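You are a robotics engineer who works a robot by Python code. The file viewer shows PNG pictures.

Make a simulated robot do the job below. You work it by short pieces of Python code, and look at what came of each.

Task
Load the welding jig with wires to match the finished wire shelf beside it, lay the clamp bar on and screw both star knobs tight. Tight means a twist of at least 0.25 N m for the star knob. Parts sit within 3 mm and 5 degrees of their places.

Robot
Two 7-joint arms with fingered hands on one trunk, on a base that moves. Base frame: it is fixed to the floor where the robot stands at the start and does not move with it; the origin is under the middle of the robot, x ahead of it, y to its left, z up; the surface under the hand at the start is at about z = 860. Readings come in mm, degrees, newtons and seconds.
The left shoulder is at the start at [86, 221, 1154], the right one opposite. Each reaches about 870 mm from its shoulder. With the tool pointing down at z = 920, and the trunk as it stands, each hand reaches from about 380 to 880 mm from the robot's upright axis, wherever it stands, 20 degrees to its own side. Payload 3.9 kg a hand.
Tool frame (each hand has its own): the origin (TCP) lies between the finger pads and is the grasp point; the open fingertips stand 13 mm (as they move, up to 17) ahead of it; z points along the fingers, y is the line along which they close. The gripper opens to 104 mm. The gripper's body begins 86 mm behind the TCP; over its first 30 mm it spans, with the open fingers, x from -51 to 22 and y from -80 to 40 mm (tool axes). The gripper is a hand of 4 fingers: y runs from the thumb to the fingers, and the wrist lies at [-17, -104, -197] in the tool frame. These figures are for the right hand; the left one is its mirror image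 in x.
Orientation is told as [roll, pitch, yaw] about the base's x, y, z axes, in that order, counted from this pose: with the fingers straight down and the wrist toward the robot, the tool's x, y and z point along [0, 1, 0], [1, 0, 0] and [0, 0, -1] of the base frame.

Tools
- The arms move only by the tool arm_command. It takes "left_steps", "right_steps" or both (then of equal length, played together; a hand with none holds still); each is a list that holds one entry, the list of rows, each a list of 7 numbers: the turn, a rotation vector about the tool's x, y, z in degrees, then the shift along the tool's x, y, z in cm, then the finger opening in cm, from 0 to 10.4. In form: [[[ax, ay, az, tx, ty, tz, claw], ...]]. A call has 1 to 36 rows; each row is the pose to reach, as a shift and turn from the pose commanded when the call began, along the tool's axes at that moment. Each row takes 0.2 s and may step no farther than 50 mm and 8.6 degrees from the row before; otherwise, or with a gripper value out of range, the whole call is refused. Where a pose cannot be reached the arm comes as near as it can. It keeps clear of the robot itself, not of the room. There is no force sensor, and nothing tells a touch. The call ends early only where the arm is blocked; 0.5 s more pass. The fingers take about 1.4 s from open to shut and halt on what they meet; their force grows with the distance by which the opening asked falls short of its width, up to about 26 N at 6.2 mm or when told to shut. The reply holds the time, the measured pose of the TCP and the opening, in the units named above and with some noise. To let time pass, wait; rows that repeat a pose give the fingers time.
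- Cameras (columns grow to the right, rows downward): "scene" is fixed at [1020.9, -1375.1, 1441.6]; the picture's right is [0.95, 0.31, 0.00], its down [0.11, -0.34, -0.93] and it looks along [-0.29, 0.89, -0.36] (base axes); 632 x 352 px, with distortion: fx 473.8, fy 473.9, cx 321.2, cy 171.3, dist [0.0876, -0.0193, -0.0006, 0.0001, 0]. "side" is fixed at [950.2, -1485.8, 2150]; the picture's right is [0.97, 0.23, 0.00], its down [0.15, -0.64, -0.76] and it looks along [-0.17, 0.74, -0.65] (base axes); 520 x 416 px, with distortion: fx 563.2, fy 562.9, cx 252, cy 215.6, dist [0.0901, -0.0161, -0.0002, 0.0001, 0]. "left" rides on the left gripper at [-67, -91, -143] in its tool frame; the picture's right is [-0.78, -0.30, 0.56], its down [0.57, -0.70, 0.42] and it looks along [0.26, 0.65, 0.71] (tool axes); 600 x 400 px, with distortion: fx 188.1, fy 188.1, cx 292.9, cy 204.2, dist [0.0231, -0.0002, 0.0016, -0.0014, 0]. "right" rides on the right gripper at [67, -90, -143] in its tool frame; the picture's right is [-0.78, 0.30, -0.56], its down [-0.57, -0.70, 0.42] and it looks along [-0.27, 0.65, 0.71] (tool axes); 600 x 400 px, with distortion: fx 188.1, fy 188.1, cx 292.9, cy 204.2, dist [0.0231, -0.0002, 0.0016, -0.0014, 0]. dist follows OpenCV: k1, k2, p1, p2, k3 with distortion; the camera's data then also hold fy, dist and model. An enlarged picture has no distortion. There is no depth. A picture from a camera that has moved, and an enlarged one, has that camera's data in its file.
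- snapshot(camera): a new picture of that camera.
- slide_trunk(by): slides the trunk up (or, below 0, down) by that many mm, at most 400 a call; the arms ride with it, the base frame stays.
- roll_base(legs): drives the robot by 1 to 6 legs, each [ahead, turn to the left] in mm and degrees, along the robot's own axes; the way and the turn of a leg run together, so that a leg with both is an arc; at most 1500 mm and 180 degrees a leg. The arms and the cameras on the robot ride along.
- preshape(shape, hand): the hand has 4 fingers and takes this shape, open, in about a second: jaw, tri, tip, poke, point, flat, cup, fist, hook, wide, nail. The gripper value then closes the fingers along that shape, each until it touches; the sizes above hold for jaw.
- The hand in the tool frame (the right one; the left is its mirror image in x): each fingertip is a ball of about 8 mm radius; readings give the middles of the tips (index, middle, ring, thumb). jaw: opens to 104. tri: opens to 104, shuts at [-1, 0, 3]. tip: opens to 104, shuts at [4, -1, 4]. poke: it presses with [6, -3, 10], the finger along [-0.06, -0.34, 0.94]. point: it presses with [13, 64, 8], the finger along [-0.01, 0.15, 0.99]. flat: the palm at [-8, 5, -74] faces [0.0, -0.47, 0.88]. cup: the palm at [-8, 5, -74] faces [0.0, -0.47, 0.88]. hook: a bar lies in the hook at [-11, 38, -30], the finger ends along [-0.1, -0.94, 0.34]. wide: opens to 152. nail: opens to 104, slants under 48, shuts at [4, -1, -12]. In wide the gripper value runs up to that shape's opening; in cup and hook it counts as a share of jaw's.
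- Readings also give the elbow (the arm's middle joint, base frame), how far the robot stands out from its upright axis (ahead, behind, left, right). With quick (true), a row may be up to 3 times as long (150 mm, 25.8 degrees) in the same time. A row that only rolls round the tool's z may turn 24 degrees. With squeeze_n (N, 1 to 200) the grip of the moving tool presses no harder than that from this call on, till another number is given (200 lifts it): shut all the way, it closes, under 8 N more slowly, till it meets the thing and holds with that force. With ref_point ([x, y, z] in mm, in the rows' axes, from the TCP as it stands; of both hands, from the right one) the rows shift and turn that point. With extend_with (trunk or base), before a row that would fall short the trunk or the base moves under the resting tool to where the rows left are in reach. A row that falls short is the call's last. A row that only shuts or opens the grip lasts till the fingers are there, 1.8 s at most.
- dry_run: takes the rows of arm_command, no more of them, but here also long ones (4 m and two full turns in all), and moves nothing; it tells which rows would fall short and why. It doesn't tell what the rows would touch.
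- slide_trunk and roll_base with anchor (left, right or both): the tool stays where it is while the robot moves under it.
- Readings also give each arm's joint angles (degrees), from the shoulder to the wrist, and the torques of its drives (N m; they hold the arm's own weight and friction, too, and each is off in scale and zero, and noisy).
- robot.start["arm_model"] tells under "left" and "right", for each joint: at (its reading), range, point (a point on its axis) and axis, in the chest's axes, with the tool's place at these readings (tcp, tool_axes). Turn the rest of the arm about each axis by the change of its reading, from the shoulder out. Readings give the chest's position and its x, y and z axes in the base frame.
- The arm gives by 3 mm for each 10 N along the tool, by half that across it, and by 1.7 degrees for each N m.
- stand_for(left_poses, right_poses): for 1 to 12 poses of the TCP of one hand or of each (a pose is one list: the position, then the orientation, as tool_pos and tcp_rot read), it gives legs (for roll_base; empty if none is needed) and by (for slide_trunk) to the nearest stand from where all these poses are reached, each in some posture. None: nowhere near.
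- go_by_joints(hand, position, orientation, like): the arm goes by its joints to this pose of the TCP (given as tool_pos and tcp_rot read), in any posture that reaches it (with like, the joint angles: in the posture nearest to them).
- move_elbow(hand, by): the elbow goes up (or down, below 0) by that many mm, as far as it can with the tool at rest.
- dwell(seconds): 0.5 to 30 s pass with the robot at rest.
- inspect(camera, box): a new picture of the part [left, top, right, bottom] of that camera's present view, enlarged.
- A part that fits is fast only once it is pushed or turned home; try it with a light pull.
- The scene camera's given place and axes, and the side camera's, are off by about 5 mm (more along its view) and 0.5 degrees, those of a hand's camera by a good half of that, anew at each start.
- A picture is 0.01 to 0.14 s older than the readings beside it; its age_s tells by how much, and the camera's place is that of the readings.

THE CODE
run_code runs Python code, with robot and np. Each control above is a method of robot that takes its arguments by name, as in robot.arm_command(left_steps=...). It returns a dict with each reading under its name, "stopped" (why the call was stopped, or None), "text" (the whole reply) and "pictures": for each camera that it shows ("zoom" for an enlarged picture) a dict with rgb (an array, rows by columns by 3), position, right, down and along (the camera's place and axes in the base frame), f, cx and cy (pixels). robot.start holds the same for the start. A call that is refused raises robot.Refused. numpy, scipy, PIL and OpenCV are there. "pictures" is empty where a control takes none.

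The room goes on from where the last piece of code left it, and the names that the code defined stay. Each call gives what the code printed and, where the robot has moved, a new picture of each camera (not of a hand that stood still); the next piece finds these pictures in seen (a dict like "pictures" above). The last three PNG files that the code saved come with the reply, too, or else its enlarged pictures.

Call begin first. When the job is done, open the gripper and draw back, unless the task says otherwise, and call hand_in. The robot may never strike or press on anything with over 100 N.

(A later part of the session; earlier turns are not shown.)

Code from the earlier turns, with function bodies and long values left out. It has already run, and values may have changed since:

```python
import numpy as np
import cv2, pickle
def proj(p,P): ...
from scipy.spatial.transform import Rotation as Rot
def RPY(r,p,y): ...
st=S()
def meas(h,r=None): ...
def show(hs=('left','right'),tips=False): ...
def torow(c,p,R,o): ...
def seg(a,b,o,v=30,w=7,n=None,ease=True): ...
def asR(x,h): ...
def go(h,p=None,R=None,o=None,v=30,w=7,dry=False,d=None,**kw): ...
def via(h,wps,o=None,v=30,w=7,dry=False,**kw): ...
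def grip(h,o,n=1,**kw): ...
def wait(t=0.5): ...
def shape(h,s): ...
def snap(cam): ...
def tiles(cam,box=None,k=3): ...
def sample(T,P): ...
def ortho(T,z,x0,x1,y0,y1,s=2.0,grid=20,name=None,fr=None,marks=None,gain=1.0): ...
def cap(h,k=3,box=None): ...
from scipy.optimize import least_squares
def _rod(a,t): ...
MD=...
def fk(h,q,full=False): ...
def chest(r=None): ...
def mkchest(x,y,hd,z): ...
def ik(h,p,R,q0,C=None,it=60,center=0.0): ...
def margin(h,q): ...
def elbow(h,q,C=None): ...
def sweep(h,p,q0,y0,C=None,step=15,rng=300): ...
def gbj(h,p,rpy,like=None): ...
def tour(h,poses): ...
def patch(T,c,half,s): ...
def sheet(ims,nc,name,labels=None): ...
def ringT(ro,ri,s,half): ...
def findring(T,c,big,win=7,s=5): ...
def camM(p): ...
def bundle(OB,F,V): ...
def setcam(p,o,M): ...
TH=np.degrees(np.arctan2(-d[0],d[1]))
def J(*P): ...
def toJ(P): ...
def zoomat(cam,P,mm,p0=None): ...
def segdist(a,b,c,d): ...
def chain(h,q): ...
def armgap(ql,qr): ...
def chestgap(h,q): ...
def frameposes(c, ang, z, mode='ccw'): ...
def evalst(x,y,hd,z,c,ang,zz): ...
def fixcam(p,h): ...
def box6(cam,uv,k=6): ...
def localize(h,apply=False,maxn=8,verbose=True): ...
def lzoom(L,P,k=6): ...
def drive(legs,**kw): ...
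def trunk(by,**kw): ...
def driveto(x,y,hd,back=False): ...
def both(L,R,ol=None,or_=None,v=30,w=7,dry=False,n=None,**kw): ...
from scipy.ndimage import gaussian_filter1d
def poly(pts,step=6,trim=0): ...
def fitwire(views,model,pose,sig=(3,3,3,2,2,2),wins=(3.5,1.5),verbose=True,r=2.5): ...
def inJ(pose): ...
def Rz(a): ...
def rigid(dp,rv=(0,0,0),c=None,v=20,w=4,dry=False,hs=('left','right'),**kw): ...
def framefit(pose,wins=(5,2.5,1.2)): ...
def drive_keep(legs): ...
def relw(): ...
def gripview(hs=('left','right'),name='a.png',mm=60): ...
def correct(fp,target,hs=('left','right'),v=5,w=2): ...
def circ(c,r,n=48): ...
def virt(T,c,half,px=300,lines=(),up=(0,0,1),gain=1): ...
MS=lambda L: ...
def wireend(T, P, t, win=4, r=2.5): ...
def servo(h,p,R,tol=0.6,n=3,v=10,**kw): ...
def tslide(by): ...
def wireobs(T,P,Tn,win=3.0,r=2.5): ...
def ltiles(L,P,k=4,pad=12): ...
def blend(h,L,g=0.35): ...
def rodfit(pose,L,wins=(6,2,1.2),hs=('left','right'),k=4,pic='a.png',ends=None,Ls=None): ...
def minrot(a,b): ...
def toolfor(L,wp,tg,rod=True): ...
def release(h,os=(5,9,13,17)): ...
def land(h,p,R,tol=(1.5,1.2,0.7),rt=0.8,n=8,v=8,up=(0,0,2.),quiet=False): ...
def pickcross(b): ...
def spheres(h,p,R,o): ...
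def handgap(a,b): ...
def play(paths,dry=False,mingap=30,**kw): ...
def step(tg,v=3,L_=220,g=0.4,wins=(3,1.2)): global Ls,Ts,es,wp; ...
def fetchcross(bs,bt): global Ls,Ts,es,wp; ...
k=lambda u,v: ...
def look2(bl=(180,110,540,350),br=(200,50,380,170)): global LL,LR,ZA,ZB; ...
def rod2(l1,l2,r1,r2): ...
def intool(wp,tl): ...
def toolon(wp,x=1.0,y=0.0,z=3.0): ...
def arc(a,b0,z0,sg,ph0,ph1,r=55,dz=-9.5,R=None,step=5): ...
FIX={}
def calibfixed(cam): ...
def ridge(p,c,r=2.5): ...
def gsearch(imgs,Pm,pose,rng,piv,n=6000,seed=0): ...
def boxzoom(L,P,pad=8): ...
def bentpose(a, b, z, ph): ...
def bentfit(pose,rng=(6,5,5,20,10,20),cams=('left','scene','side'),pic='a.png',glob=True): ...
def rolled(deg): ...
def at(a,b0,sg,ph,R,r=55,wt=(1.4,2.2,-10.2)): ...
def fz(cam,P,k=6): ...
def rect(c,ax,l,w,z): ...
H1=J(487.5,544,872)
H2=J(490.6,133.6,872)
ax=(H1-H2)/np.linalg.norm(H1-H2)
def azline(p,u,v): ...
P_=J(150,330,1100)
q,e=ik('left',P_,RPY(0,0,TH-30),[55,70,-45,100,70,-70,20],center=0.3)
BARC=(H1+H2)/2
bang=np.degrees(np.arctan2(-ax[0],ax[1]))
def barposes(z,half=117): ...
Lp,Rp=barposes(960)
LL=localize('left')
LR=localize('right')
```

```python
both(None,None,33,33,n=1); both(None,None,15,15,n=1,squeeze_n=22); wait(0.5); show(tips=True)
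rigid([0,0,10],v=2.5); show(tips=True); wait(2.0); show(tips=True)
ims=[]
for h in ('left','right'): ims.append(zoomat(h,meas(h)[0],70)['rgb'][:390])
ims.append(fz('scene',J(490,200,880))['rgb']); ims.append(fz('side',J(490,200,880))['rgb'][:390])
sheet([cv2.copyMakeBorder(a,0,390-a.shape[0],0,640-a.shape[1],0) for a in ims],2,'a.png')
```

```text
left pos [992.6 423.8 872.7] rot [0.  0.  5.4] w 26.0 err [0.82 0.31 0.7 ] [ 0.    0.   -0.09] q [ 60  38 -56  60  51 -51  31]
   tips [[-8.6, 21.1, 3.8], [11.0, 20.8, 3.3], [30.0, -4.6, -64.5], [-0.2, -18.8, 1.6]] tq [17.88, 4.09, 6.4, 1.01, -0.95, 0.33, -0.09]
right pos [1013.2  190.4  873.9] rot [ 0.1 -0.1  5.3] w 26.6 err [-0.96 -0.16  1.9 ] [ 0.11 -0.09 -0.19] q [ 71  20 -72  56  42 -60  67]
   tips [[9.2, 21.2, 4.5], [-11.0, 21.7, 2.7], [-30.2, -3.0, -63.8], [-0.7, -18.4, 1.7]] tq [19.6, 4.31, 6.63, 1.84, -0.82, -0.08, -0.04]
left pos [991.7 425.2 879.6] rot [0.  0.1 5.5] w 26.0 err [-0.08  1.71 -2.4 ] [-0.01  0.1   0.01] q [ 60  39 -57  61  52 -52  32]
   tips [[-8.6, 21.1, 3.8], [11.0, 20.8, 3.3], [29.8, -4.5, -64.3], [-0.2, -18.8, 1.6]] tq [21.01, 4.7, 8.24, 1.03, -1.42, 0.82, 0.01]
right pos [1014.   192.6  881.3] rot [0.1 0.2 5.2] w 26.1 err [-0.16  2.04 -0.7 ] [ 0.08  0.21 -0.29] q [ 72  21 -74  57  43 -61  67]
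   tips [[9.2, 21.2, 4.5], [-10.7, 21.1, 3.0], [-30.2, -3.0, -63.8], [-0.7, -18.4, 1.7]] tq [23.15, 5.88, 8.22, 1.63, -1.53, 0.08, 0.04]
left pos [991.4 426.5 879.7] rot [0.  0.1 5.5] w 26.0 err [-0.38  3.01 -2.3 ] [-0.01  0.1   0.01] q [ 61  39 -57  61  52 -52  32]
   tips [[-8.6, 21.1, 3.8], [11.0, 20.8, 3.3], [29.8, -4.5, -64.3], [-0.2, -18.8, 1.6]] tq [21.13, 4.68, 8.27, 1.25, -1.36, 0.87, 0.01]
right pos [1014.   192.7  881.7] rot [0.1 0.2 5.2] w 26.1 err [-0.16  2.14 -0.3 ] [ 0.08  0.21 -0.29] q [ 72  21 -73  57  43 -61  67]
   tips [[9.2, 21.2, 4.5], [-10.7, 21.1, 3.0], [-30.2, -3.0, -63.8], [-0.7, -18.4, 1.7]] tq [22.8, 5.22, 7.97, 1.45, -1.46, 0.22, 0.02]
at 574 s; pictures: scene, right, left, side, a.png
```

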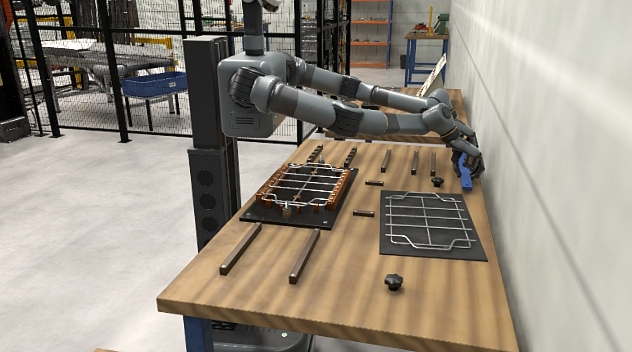

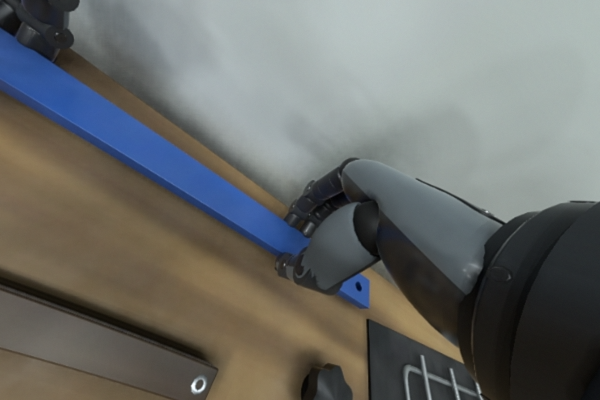

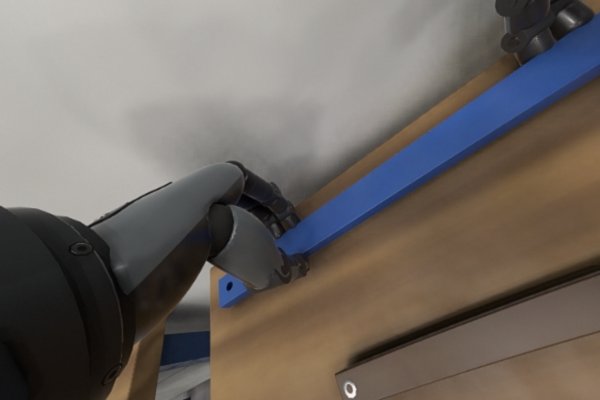

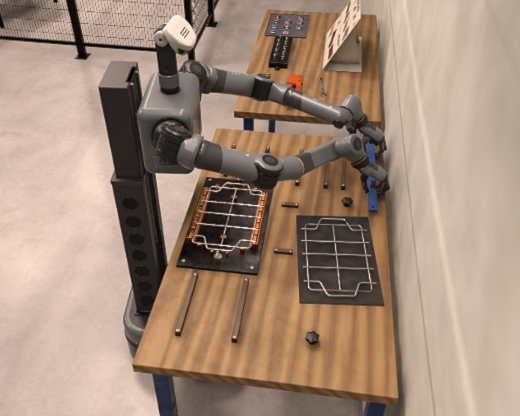

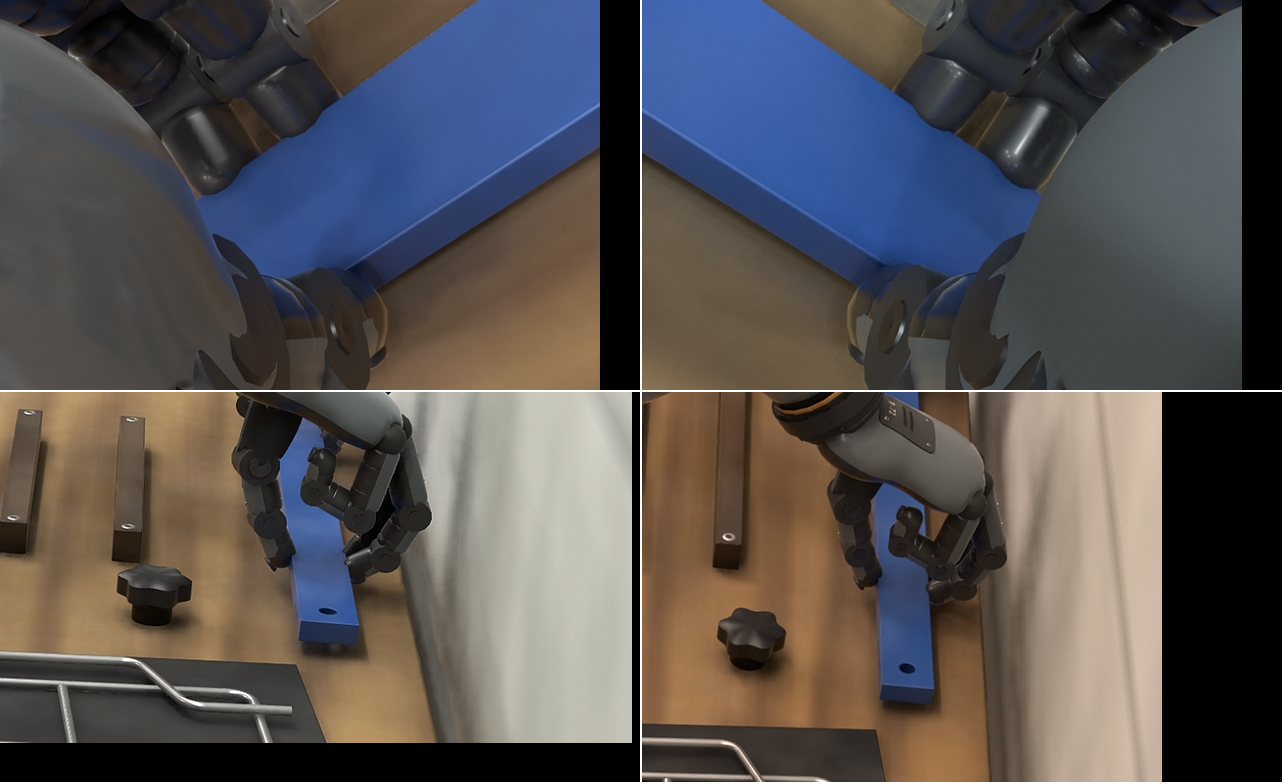

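```python
BW,BLn,BT=15,221,12   # bar frame: origin at the centre of the top face, y along it
def baredges():
    E=[]
    V_=lambda sx,sy,z:np.array([sx*BW,sy*BLn,z],float); X,Y,Zz=np.eye(3)
    for s in (1,-1):
        E.append((V_(s,-1,0),V_(s,1,0),s*X,Zz)); E.append((V_(s,-1,-BT),V_(s,1,-BT),s*X,-Zz))
        E.append((V_(-1,s,0),V_(1,s,0),s*Y,Zz)); E.append((V_(-1,s,-BT),V_(1,s,-BT),s*Y,-Zz))
    return E
def barfit(pose,Ls,wins=(5,2,1.2),pic='a.png',verbose=True):
    c0,R0_=pose; ends=[c0+R0_@[0,s*205,0] for s in (1,-1)]; Ts=[]
    line=c0+np.outer(np.linspace(-225,225,40),R0_[:,1])
    for L in Ls:
        if L['h'] in FIX: Ts.append([lzoom(L,c0+R0_@[0,s,0]) for s in (-170,0,170)])
        else:
            uv=proj(L['p0'],line); ok=(uv[:,0]>0)&(uv[:,0]<600)&(uv[:,1]>0)&(uv[:,1]<400)&((line-L['o'])@L['p0']['along']>20)
            Ts.append(ltiles(L,line[ok],3,pad=25))
    x=np.zeros(6)
    def ps(x): return c0+x[:3],Rot.from_rotvec(np.radians(x[3:])).as_matrix()@R0_
    for win in wins:
        c,R=ps(x); O=[]
        for T in Ts:
            o=T[0]['position']; ol=R.T@(o-c)
            for a,b,n1,n2 in baredges():
                v1=(ol-a)@n1>0; v2=(ol-a)@n2>0
                if not(v1 or v2): continue
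                Ln=np.linalg.norm(b-a); t=(b-a)/Ln; ss=np.linspace(4,Ln-4,40 if Ln>100 else 8); Pm=a+np.outer(ss,t); P=Pm@R.T+c; tw=R@t
                n=np.cross(tw,P-o); n/=np.linalg.norm(n,axis=1)[:,None]; n*=np.sign(n@(R@(n1+n2)))[:,None] if v1!=v2 else 1
                s=np.arange(-win-1,win+1.001,0.1); Q=P[:,None,None]+s[None,:,None,None]*n[:,None,None]+np.array([-1.5,0,1.5])[None,None,:,None]*tw
                col=sample(T,Q.reshape(-1,3)).reshape(len(P),len(s),3,3); ok=(col.sum(3)>0).all((1,2)); col=col.mean(2)
                bl=(col[...,2]-col[...,0])/(col[...,2]+col[...,0]+20)
                if v1!=v2: g=-gaussian_filter1d(bl,2.5,axis=1,order=1)*10; ok&=(bl[:,:len(s)//2].max(1)>0.18)
                else: g=np.abs(gaussian_filter1d(np.log(col[...,2]+20),3,axis=1,order=1))*5; ok&=(bl.min(1)>0.12)
                for i in np.where(ok)[0]:
                    j=np.argmax(g[i,10:-10])+10
                    if g[i,j]>0.06 and 10<j<len(s)-11: O.append((Pm[i],P[i]+n[i]*s[j],n[i],0.25 if T[0]['f']<1500 else 0.5))
        A=np.array([o[0] for o in O]);Q=np.array([o[1] for o in O]);N=np.array([o[2] for o in O]);Sg=np.array([o[3] for o in O])
        def res(x):
            c,R=ps(x); return np.concatenate([np.sum((A@R.T+c-Q)*N,1)/Sg,x/[5,5,5,5,5,5]])
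        for fs in (3,1): x=least_squares(res,x,loss='cauchy',f_scale=fs).x
    rr=np.abs(res(x)[:-6]*Sg); c,R=ps(x); ims=[]
    for T in Ts:
        for s in (1,-1):
            Hh=c+R@[0,s*205,0]; a=np.linspace(0,2*np.pi,40)
            ring=Hh+4.5*(np.outer(np.cos(a),R[:,0])+np.outer(np.sin(a),R[:,1]))
            im=virt(T,Hh,30,330,[ring]+[np.array([c+R@e[0],c+R@e[1]]) for e in baredges() if e[0][2]==0])['rgb']
            if im.mean()>12: ims.append(im)
    sheet(ims,4,pic)
    if verbose:
        print('bar n',len(O),'inl',int((rr<0.5).sum()),'med',round(float(np.median(rr)),2),*inJ((c,R)),'holes',toJ(c+R@[0,205,0]),toJ(c+R@[0,-205,0]))
        for L in Ls:
            if 'tool' in L:
                t=L['tool']; y=R[:,1]@(t[0]-c); print('  ',L['h'],'along',round(y,1),'top edges in tool',t[1].T@(c+R@[-BW,y,0]-t[0]),t[1].T@(c+R@[BW,y,0]-t[0]))
    return c,R
def barlook(pose,**kw):
    global LL,LR
    LL=localize('left',maxn=5,verbose=False);LR=localize('right',maxn=5,verbose=False)
    return barfit(pose,[LL,LR,FIX['scene'],FIX['side']],**kw)
br=barlook((BARC+[0,2,8],Rz(bang)))
wait(6); br=barlook(br,wins=(2,1.2))
```

```text
bar n 243 inl 207 med 0.21 [489.63 340.99 878.74] [-0.13 -0.13  0.6 ] holes [487.48 545.98 878.29] [491.78 136.   879.2 ]
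   left along 117.8 top edges in tool [ -0.04 -14.66   1.28] [ 0.04 15.34  1.16]
   right along -117.0 top edges in tool [ -0.12 -14.1    2.68] [ 0.12 15.9   2.51]
bar n 245 inl 205 med 0.21 [489.63 340.84 878.71] [-0.17 -0.47  0.65] holes [487.3  545.82 878.09] [491.96 135.85 879.32]
   left along 118.1 top edges in tool [ -0.11 -14.67   1.52] [ 0.1  15.32  1.17]
   right along -117.0 top edges in tool [ -0.08 -14.     2.69] [ 0.08 16.    2.39]
at 582 s; pictures: scene, side, a.png
```

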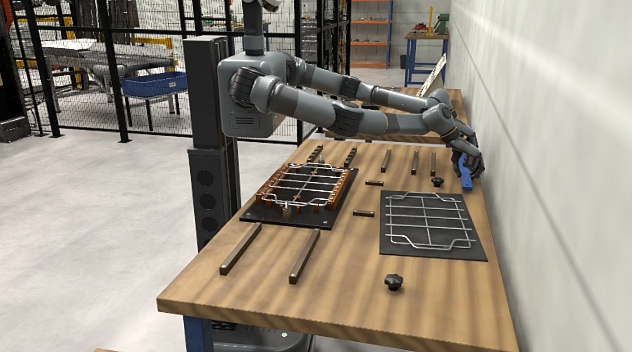

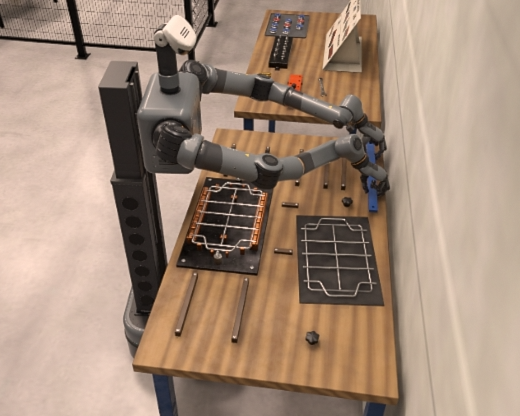

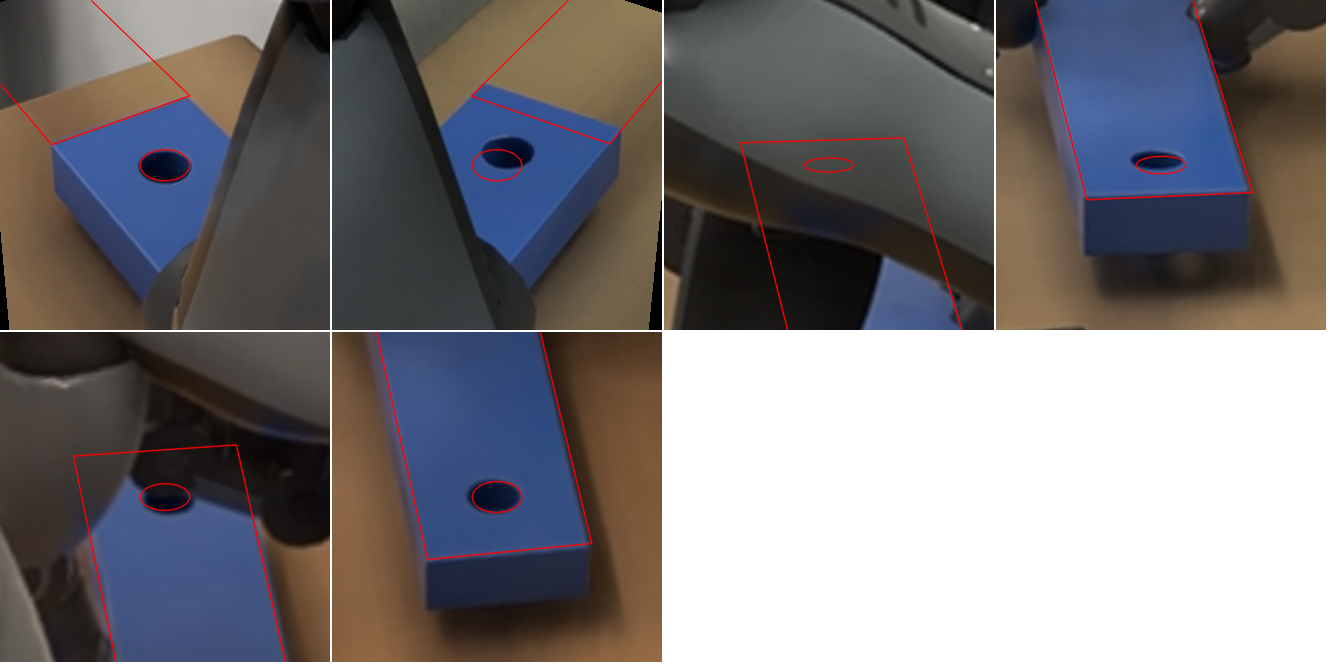

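```python
rigid([0,0,30],v=8)
tg=(J(320.4,345,908),Rz(TH)); cur=(br[0]+[0,0,30],br[1]); correct(cur,tg,v=15,w=2); show(tips=True)
br=barlook(tg,wins=(5,2,1.2))
```

```text
left pos [824.8 413.5 911.9] rot [-0.2  0.4  4.7] w 24.9 err [0.63 0.66 0.26] [-0.36 -0.1  -0.13] q [ 39  68 -48 113  46 -61  51]
   tips [[-8.6, 21.1, 3.8], [11.0, 20.8, 3.3], [29.8, -4.5, -64.3], [0.4, -20.0, 3.6]] tq [15.23, 4.77, 10.33, 1.31, -1.34, 0.64, 0.01]
right pos [842.6 179.5 910.4] rot [-0.1  0.4  4.8] w 26.6 err [-1.3  -0.18 -0.55] [-0.26 -0.1  -0.03] q [ 63  38 -72 107  34 -85  88]
   tips [[9.2, 21.2, 4.5], [-10.3, 22.4, 3.1], [-30.2, -3.0, -63.8], [1.4, -18.7, 1.0]] tq [18.42, 2.71, 10.71, 2.71, -1.51, 0.08, 0.0]
bar n 266 inl 230 med 0.12 [319.25 340.88 910.05] [-0.18  0.17 -0.51] holes [321.09 545.87 909.41] [317.42 135.89 910.69]
   left along 120.1 top edges in tool [  0.05 -15.3    1.81] [-0.05 14.7   1.66]
   right along -114.8 top edges in tool [  0.07 -14.66   0.08] [-0.07 15.34 -0.04]
at 589 s; pictures: scene, right, left, side, a.png
```

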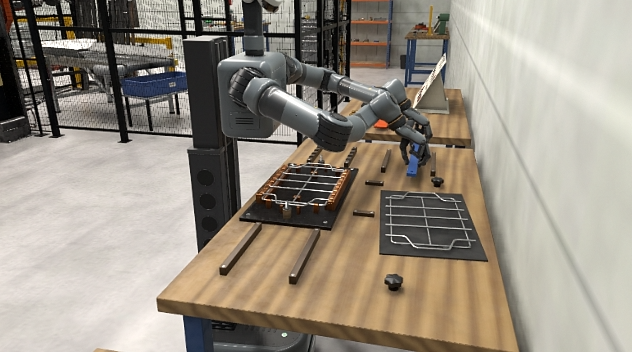

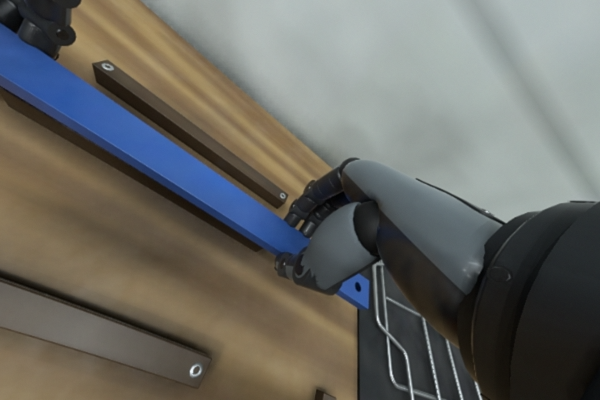

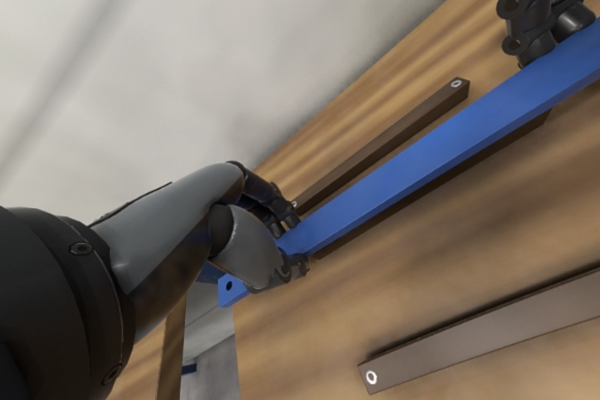

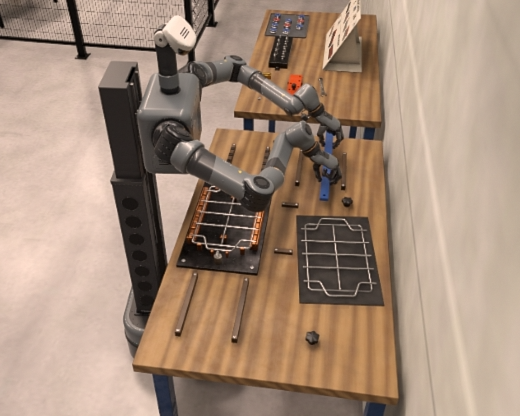

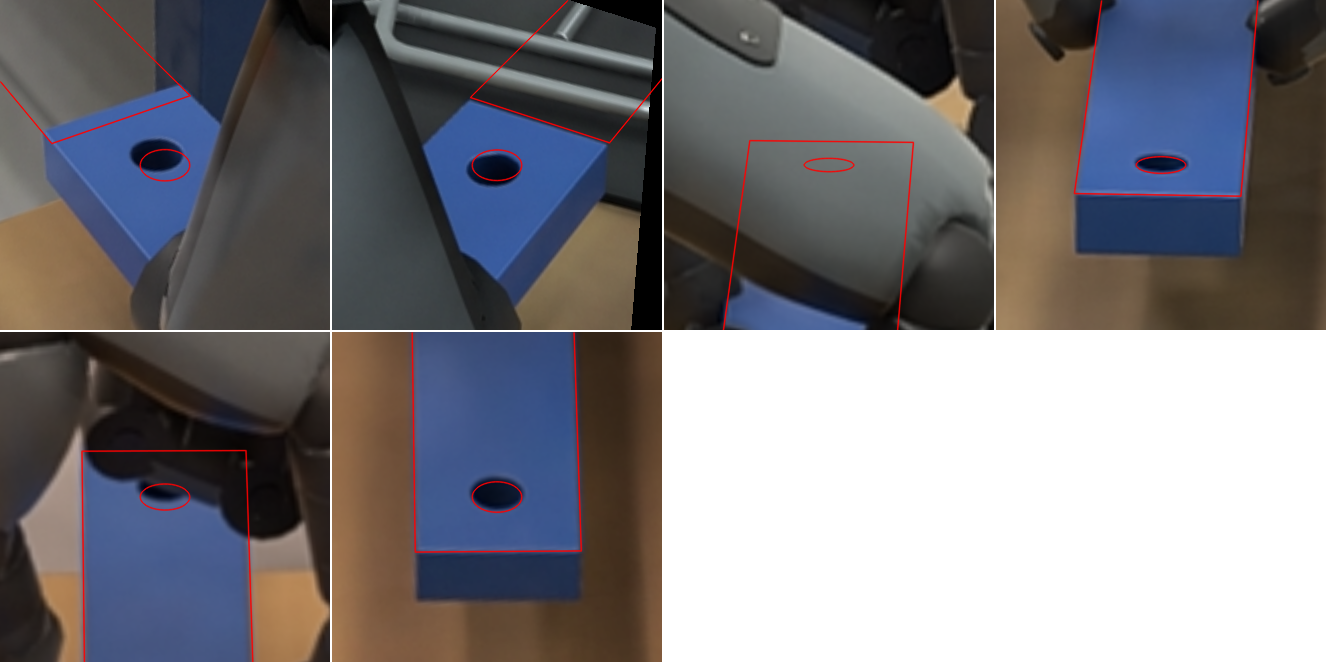

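```python
tg=(J(320.4,343,891.8),Rz(TH)); correct(br,tg,v=4); show(tips=True)
play({h:[(*st.cmd[h],o) for o in (24,29,34,39)] for h in ('left','right')}); wait(0.5)
br=barlook((J(320.4,343,892),Rz(TH)),wins=(4,2,1.2))
blend('left',LL,0.4);blend('right',LR,0.4)
BARC=br[0].copy(); ax=br[1][:,1].copy(); ax[2]=0; bang=np.degrees(np.arctan2(-ax[0],ax[1]))
both(*barposes(888.7),v=2); show()
print([ (toJ(meas(h)[0])) for h in ('left','right')])
```

```text
left pos [823.  414.3 894.4] rot [0.3 0.6 5.3] w 24.9 err [-1.06 -0.66  0.64] [-0.07  0.29 -0.05] q [ 38  67 -50 112  43 -60  52]
   tips [[-8.6, 21.1, 3.8], [11.0, 20.8, 3.3], [29.8, -4.5, -64.3], [0.4, -20.0, 3.6]] tq [14.42, 4.97, 10.5, 1.99, -1.45, 0.62, 0.06]
right pos [843.1 182.5 893.9] rot [0.4 0.6 5.5] w 26.6 err [-2.77  0.52  1.56] [0.03 0.3  0.15] q [ 62  37 -73 105  32 -82  88]
   tips [[9.2, 21.2, 4.5], [-10.3, 22.4, 3.1], [-30.2, -3.0, -63.8], [0.0, -18.9, 2.2]] tq [17.47, 3.54, 10.47, 3.38, -1.6, 0.01, 0.13]
bar n 286 inl 258 med 0.2 [320.17 345.83 891.57] [ 0.18 -0.12  0.31] holes [319.07 550.82 892.22] [321.26 140.83 890.91]
   left along 116.7 top edges in tool [ -0.02 -14.86   2.9 ] [ 0.01 15.14  2.51]
   right along -116.8 top edges in tool [  0.02 -11.97   3.65] [-0.08 18.02  3.29]
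left pos [823.3 415.5 888.3] rot [ 0.2 -0.1  5.2] w 38.8 err [ 0.11 -0.13 -0.4 ] [ 0.21 -0.08 -0.16] q [ 37  67 -50 112  42 -59  52]
right pos [846.1 183.2 888.5] rot [0.  0.  5.5] w 37.2 err [ 1.05  0.54 -0.2 ] [-0.   -0.    0.14] q [ 62  37 -74 104  31 -82  88]
[array([319.64, 462.68, 888.3 ]), array([321.88, 229.28, 888.5 ])]
at 595 s; pictures: scene, right, left, side, a.png
```

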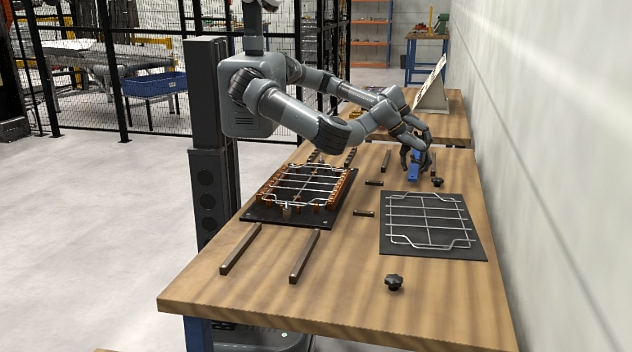

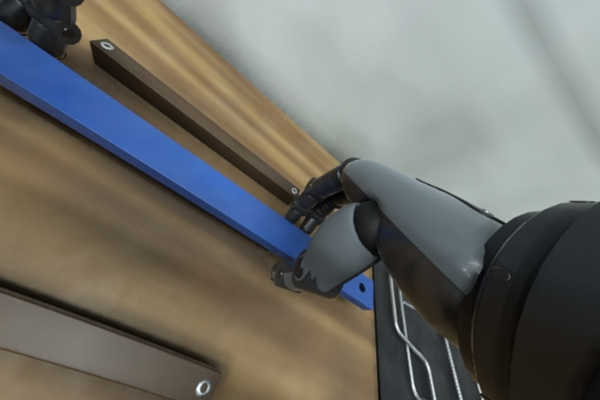

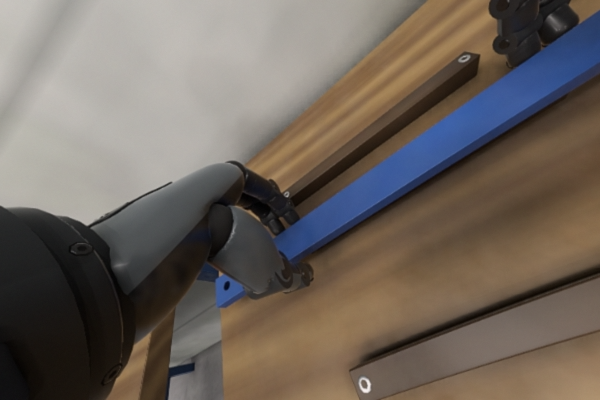

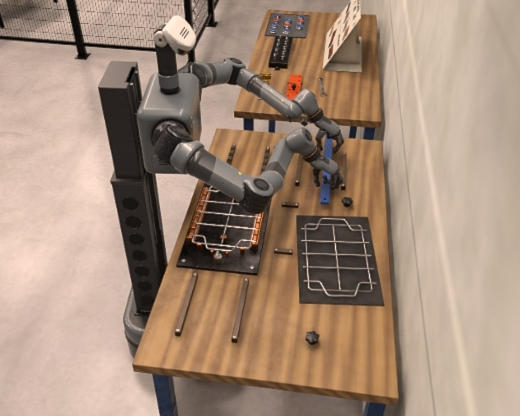

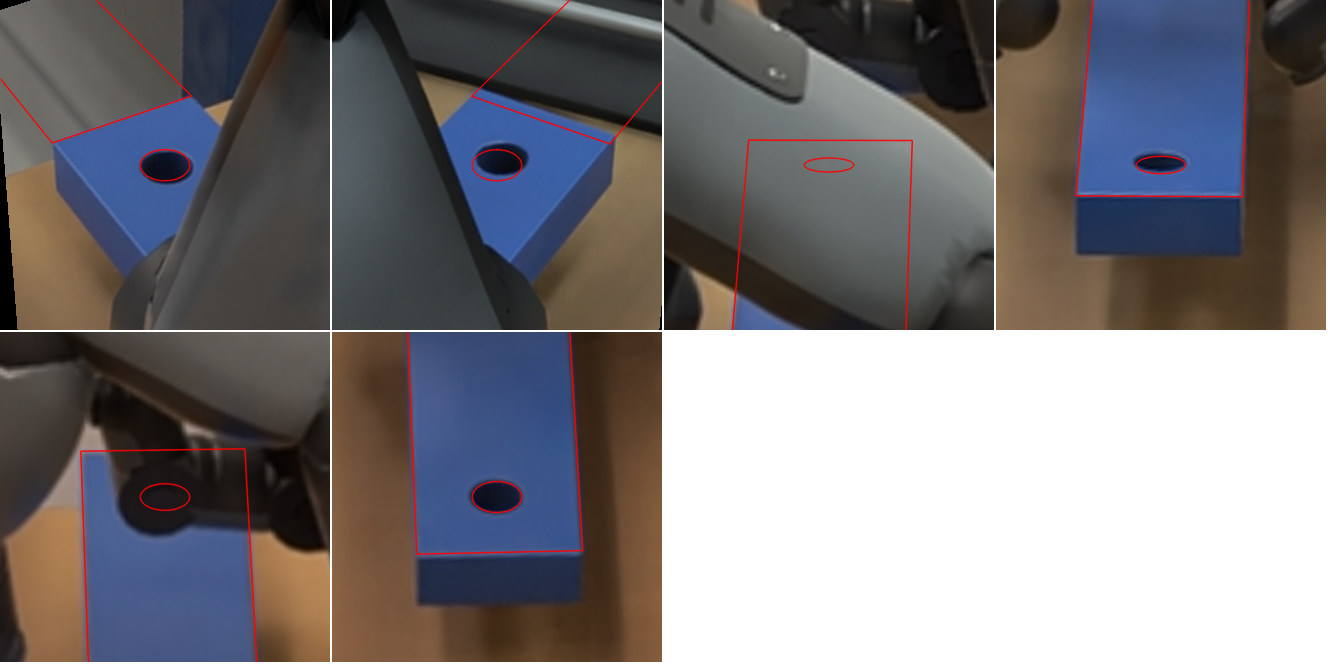

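```python
import inspect as _i
show(['left','right'])
print(br)
```

```text
left pos [823.3 415.5 888.3] rot [ 0.2 -0.1  5.2] w 38.8 err [ 0.11 -0.13 -0.4 ] [ 0.21 -0.08 -0.16] q [ 37  67 -50 112  42 -59  52]
right pos [846.1 183.2 888.5] rot [0.  0.  5.5] w 37.2 err [ 1.05  0.54 -0.2 ] [-0.   -0.    0.14] q [ 62  37 -74 104  31 -82  88]
(array([834.12, 299.15, 891.57]), array([[ 1.  , -0.09, -0.  ],
       [ 0.09,  1.  , -0.  ],
       [ 0.  ,  0.  ,  1.  ]]))
at 595 s; pictures: none, as the robot has not moved
```

```python
both(None,None,33,33,n=1); both(None,None,15,15,n=1,squeeze_n=22)
show(['left','right'])
rigid([0,0,10],v=5)
show(['left','right'])
bp=barlook((br[0]+[0,0,10],br[1]))
print(inJ(bp))
gripview(name='b.png')
```

```text
left pos [822.8 415.2 888.2] rot [ 0.2 -0.1  5.2] w 25.2 err [-0.39 -0.43 -0.5 ] [ 0.21 -0.08 -0.16] q [ 37  67 -49 112  42 -59  52]
right pos [846.3 182.6 888.7] rot [0.1 0.  5.4] w 24.0 err [ 1.25 -0.06  0.  ] [0.1  0.01 0.04] q [ 61  37 -74 104  31 -82  88]
left pos [822.9 415.3 898.1] rot [ 0.1 -0.1  5.2] w 24.8 err [-0.29 -0.33 -0.6 ] [ 0.11 -0.09 -0.16] q [ 37  67 -49 113  43 -60  52]
right pos [845.1 182.4 898. ] rot [0.  0.  5.4] w 23.8 err [ 0.05 -0.26 -0.7 ] [-0.   -0.    0.04] q [ 62  37 -73 105  32 -83  88]
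bar n 272 inl 230 med 0.17 [319.59 346.72 900.99] [-0.47  0.11  0.54] holes [317.65 551.7  899.3 ] [321.53 141.74 902.69]
   left along 115.9 top edges in tool [ -0.06 -15.12  -2.86] [ 0.11 14.88 -2.76]
   right along -118.7 top edges in tool [ -0.03 -15.67  -3.56] [ 0.09 14.33 -3.48]
(array([319.59, 346.72, 900.99]), array([-0.47,  0.11,  0.54]))
at 599 s; pictures: scene, right, left, side, a.png, b.png
```

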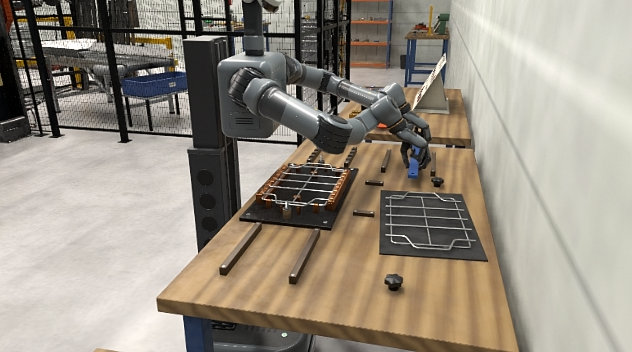

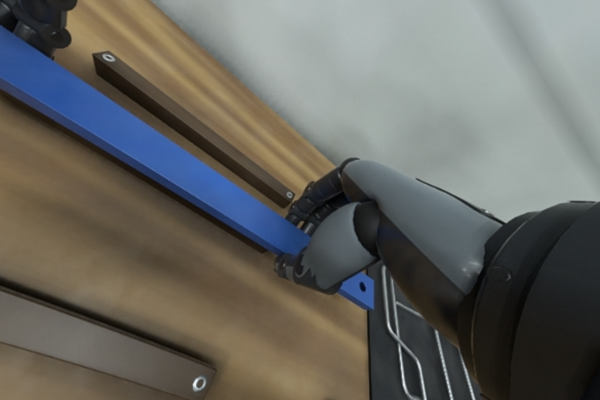

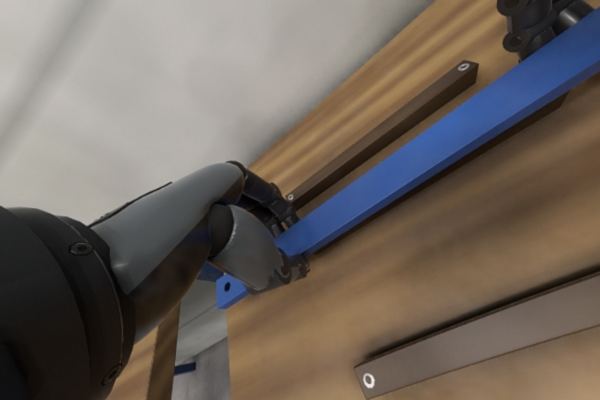

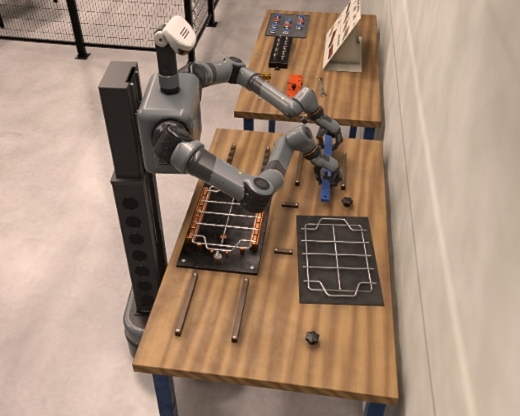

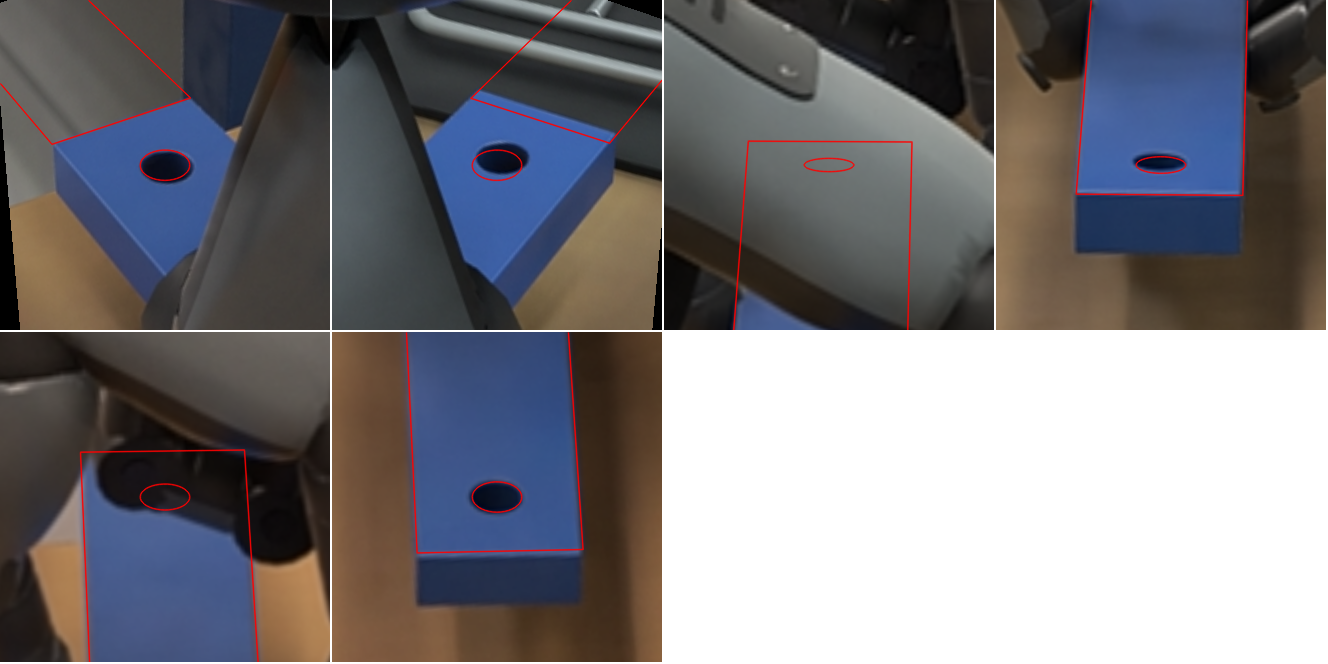

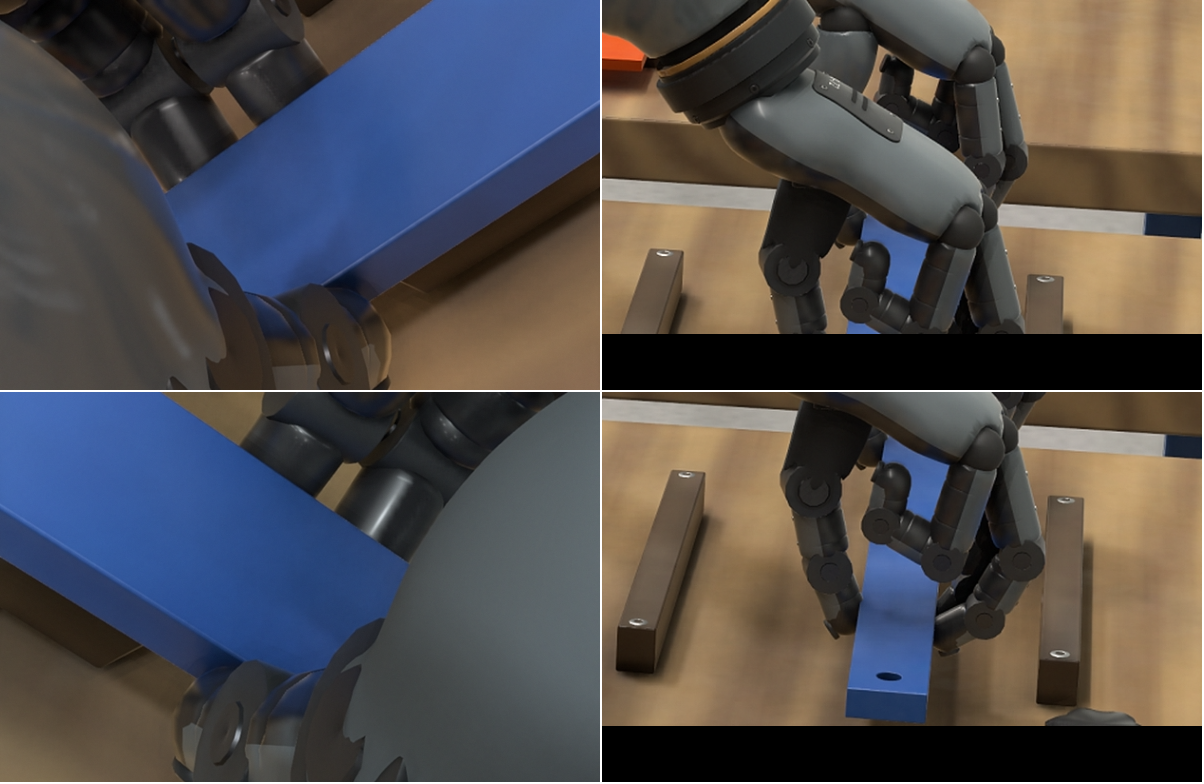

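```python
rigid([0,0,70],v=15)
show(['left','right'])
print(st.last['text'][-1500:])
```

```text
left pos [823.3 415.3 968.5] rot [ 0.2 -0.1  5.2] w 24.4 err [ 0.11 -0.33 -0.2 ] [ 0.21 -0.08 -0.16] q [ 43  72 -45 116  52 -66  50]
right pos [847.1 182.3 969.7] rot [0.  0.  5.5] w 23.8 err [ 2.05 -0.36  1.  ] [-0.   -0.    0.14] q [ 66  39 -67 109  39 -90  85]
clock: 600.6
left_tool_pos: [823.3, 415.3, 968.5]
left_tcp_rot: [0.2, -0.1, 5.2]
left_gripper_width: 24.4
left_shape: tri
left_fingertips: [[-9.0, 20.4, 3.5], [10.8, 20.0, 4.4], [29.8, -4.2, -65.2], [0.3, -20.5, 1.5]]
left_joint angles: [43.1, 71.6, -45.0, 116.4, 52.1, -65.6, 50.5]
left_joint torques: [15.37, 4.29, 10.36, 1.94, -1.11, 1.28, 0.22]
left_elbow: [398.9, 571.7, 1135.7]
right_tool_pos: [847.1, 182.3, 969.7]
right_tcp_rot: [0.0, 0.0, 5.5]
right_gripper_width: 23.8
right_shape: tri
right_fingertips: [[9.1, 20.2, 4.8], [-11.4, 20.0, 3.9], [-30.3, -4.5, -63.9], [-0.1, -19.4, 2.9]]
right_joint angles: [66.5, 38.8, -66.7, 108.7, 39.0, -89.5, 85.0]
right_joint torques: [18.21, 2.33, 10.94, 3.24, -1.49, 0.71, 0.14]
right_elbow: [673.2, -186.0, 1122.0]
left joints allow a turn about the tool's z of: [200.0, -60.0]
right joints allow a turn about the tool's z of: [120.0, -170.0]
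trunk travel left (down, up): [-632.0, 308.0]
robot x, y, heading: [267.3, 66.2, 11.3]
stands out: [672.0, 238.0, 543.0, 387.0]
chest position: [267.5, 68.3, 1181.0]
chest axes: [[0.9817, 0.1903, -0.0008], [-0.1903, 0.9817, -0.0003], [0.0007, 0.0004, 1.0]]
at 601 s; pictures: scene, right, left, side
```

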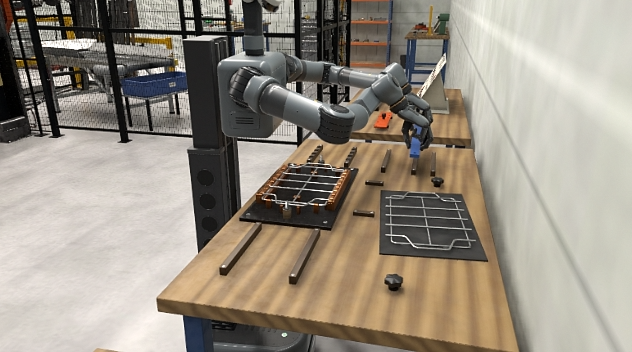

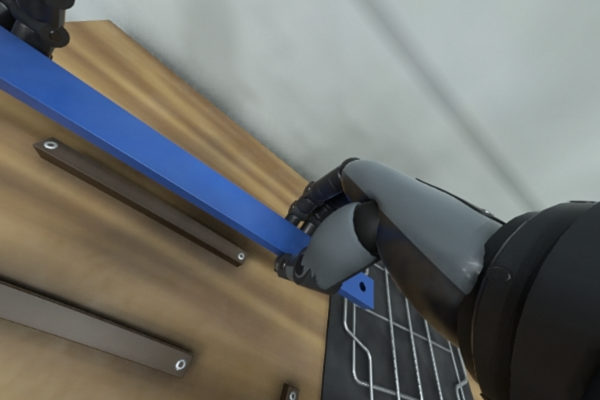

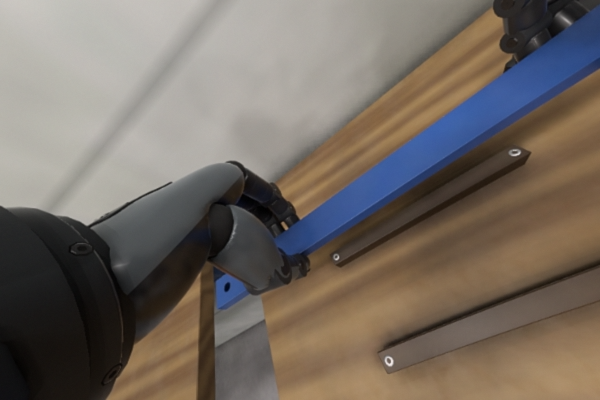

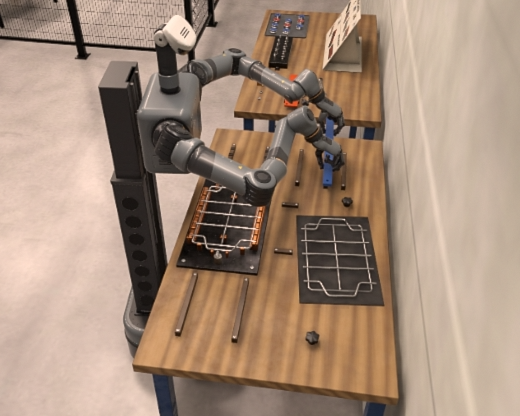

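```python
Rt=RPY(0,0,TH)
ql=np.array(st.last['left_joint angles']);qr=np.array(st.last['right_joint angles'])
for (x,y,hd) in [(120,40,-10),(50,20,-5),(30,-60,0),(0,-120,5),(-30,-120,5),(30,-120,5)]:
    for z in (1180,1250,1300):
        C=mkchest(x,y,hd,z)
        a,e=ik('left',J(0,117,909),Rt,ql,C,center=0.3); b,e2=ik('right',J(0,-117,909),Rt,qr,C,center=0.3)
        print(x,y,hd,z,np.round(a),round(e,1),round(margin('left',a)),np.round(b),round(e2,1),round(margin('right',b)))
print(MD['left']['rg'])
```

```text
120 40 -10 1180 [  45.   52.  -73.  144.   21. -106.  105.] 0.0 0 [ 35.  79. -57. 141.  33. -62.  67.] 0.0 3
120 40 -10 1250 [  28.   45.  -71.  135.    3. -101.   96.] 0.0 9 [ 34.  74. -68. 134.  20. -56.  71.] 0.0 10
120 40 -10 1300 [ 16.  39. -67. 126.  -8. -94.  90.] 0.0 18 [ 31.  70. -72. 127.  13. -52.  73.] 0.0 17
50 20 -5 1180 [ 60.  56. -79. 133.  31. -90. 103.] 0.0 11 [ 42.  75. -61. 132.  37. -62.  68.] 0.0 12
50 20 -5 1250 [ 42.  48. -73. 125.  15. -89.  95.] 0.0 19 [ 38.  70. -67. 125.  25. -56.  71.] 0.0 19
50 20 -5 1300 [ 32.  42. -70. 118.   6. -85.  90.] 0.0 26 [ 35.  66. -71. 119.  19. -52.  73.] 0.0 25
30 -60 0 1180 [ 49.  61. -67. 132.  29. -84.  88.] 0.0 12 [ 48.  68. -65. 130.  33. -70.  76.] 0.0 14
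30 -60 0 1250 [ 37.  54. -66. 125.  17. -80.  85.] 0.0 19 [ 42.  63. -70. 124.  23. -65.  78.] 0.0 20
30 -60 0 1300 [ 30.  49. -66. 118.   9. -76.  83.] 0.0 26 [ 38.  59. -72. 117.  16. -61.  79.] 0.0 27
0 -120 5 1180 [ 48.  60. -63. 125.  32. -76.  78.] 0.0 19 [ 53.  63. -69. 126.  34. -73.  81.] 0.0 18
0 -120 5 1250 [ 39.  54. -63. 118.  21. -72.  76.] 0.0 26 [ 45.  58. -71. 119.  24. -69.  81.] 0.0 25
0 -120 5 1300 [ 33.  49. -64. 112.  15. -68.  75.] 0.0 32 [ 41.  54. -72. 112.  17. -65.  82.] 0.0 32
-30 -120 5 1180 [ 51.  57. -63. 119.  34. -75.  75.] 0.0 25 [ 55.  61. -69. 120.  36. -71.  78.] 0.0 24
-30 -120 5 1250 [ 42.  51. -63. 112.  24. -70.  74.] 0.0 32 [ 48.  56. -71. 113.  27. -66.  79.] 0.0 31
-30 -120 5 1300 [ 37.  47. -64. 106.  18. -66.  73.] 0.0 38 [ 43.  52. -72. 107.  21. -62.  79.] 0.0 37
30 -120 5 1180 [ 44.  62. -62. 131.  30. -79.  79.] 0.0 13 [ 50.  65. -68. 131.  32. -76.  83.] 0.0 13
30 -120 5 1250 [ 35.  56. -63. 124.  19. -74.  78.] 0.0 20 [ 43.  60. -71. 124.  21. -71.  84.] 0.0 20
30 -120 5 1300 [ 30.  52. -64. 117.  12. -70.  77.] 0.0 27 [ 38.  56. -73. 118.  14. -67.  84.] 0.0 26
[[ -66.  170.]
 [ -23.  147.]
 [-147.  147.]
 [   2.  144.]
 [-164.  164.]
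 [-115.  115.]
 [-172.  172.]]
at 601 s; pictures: none, as the robot has not moved
```

```python
def mean_pose():
    c=np.mean([st.cmd[h][0] for h in ('left','right')],0); d=st.cmd['left'][0]-st.cmd['right'][0]
    y=d/np.linalg.norm(d); z=-(st.cmd['left'][1][:,2]+st.cmd['right'][1][:,2]); x=np.cross(y,z); x/=np.linalg.norm(x); z=np.cross(x,y)
    return c,np.c_[x,y,z]
m0=mean_pose(); bp_now=(bp[0]+[0,0,70],bp[1])
REL=(m0[1].T@(bp_now[0]-m0[0]), m0[1].T@bp_now[1])
def barnow():
    m=mean_pose(); return m[0]+m[1]@REL[0], m[1]@REL[1]
tslide(100)
drive_keep([[-230,0],[0,-16]])
show(['left','right']); print(inJ(barnow()))
```

```text
base [40.3, 24.6, -4.7] None
left pos [ 673.2  206.6 1068.3] rot [  0.2   0.  -10.6] w 24.4 err [-0.32 -0.18 -0.4 ] [ 0.2  -0.04 -0.04] q [ 44  72 -46 116  53 -65  50]
right pos [ 630.9  -23.  1069.8] rot [ -0.1   0.1 -10.7] w 23.8 err [0.26 0.26 1.1 ] [-0.08  0.12 -0.14] q [ 68  39 -68 109  40 -90  86]
(array([ 120.25,  156.3 , 1070.99]), array([ -0.47,   0.11, -15.38]))
at 606 s; pictures: scene, right, left, side
```

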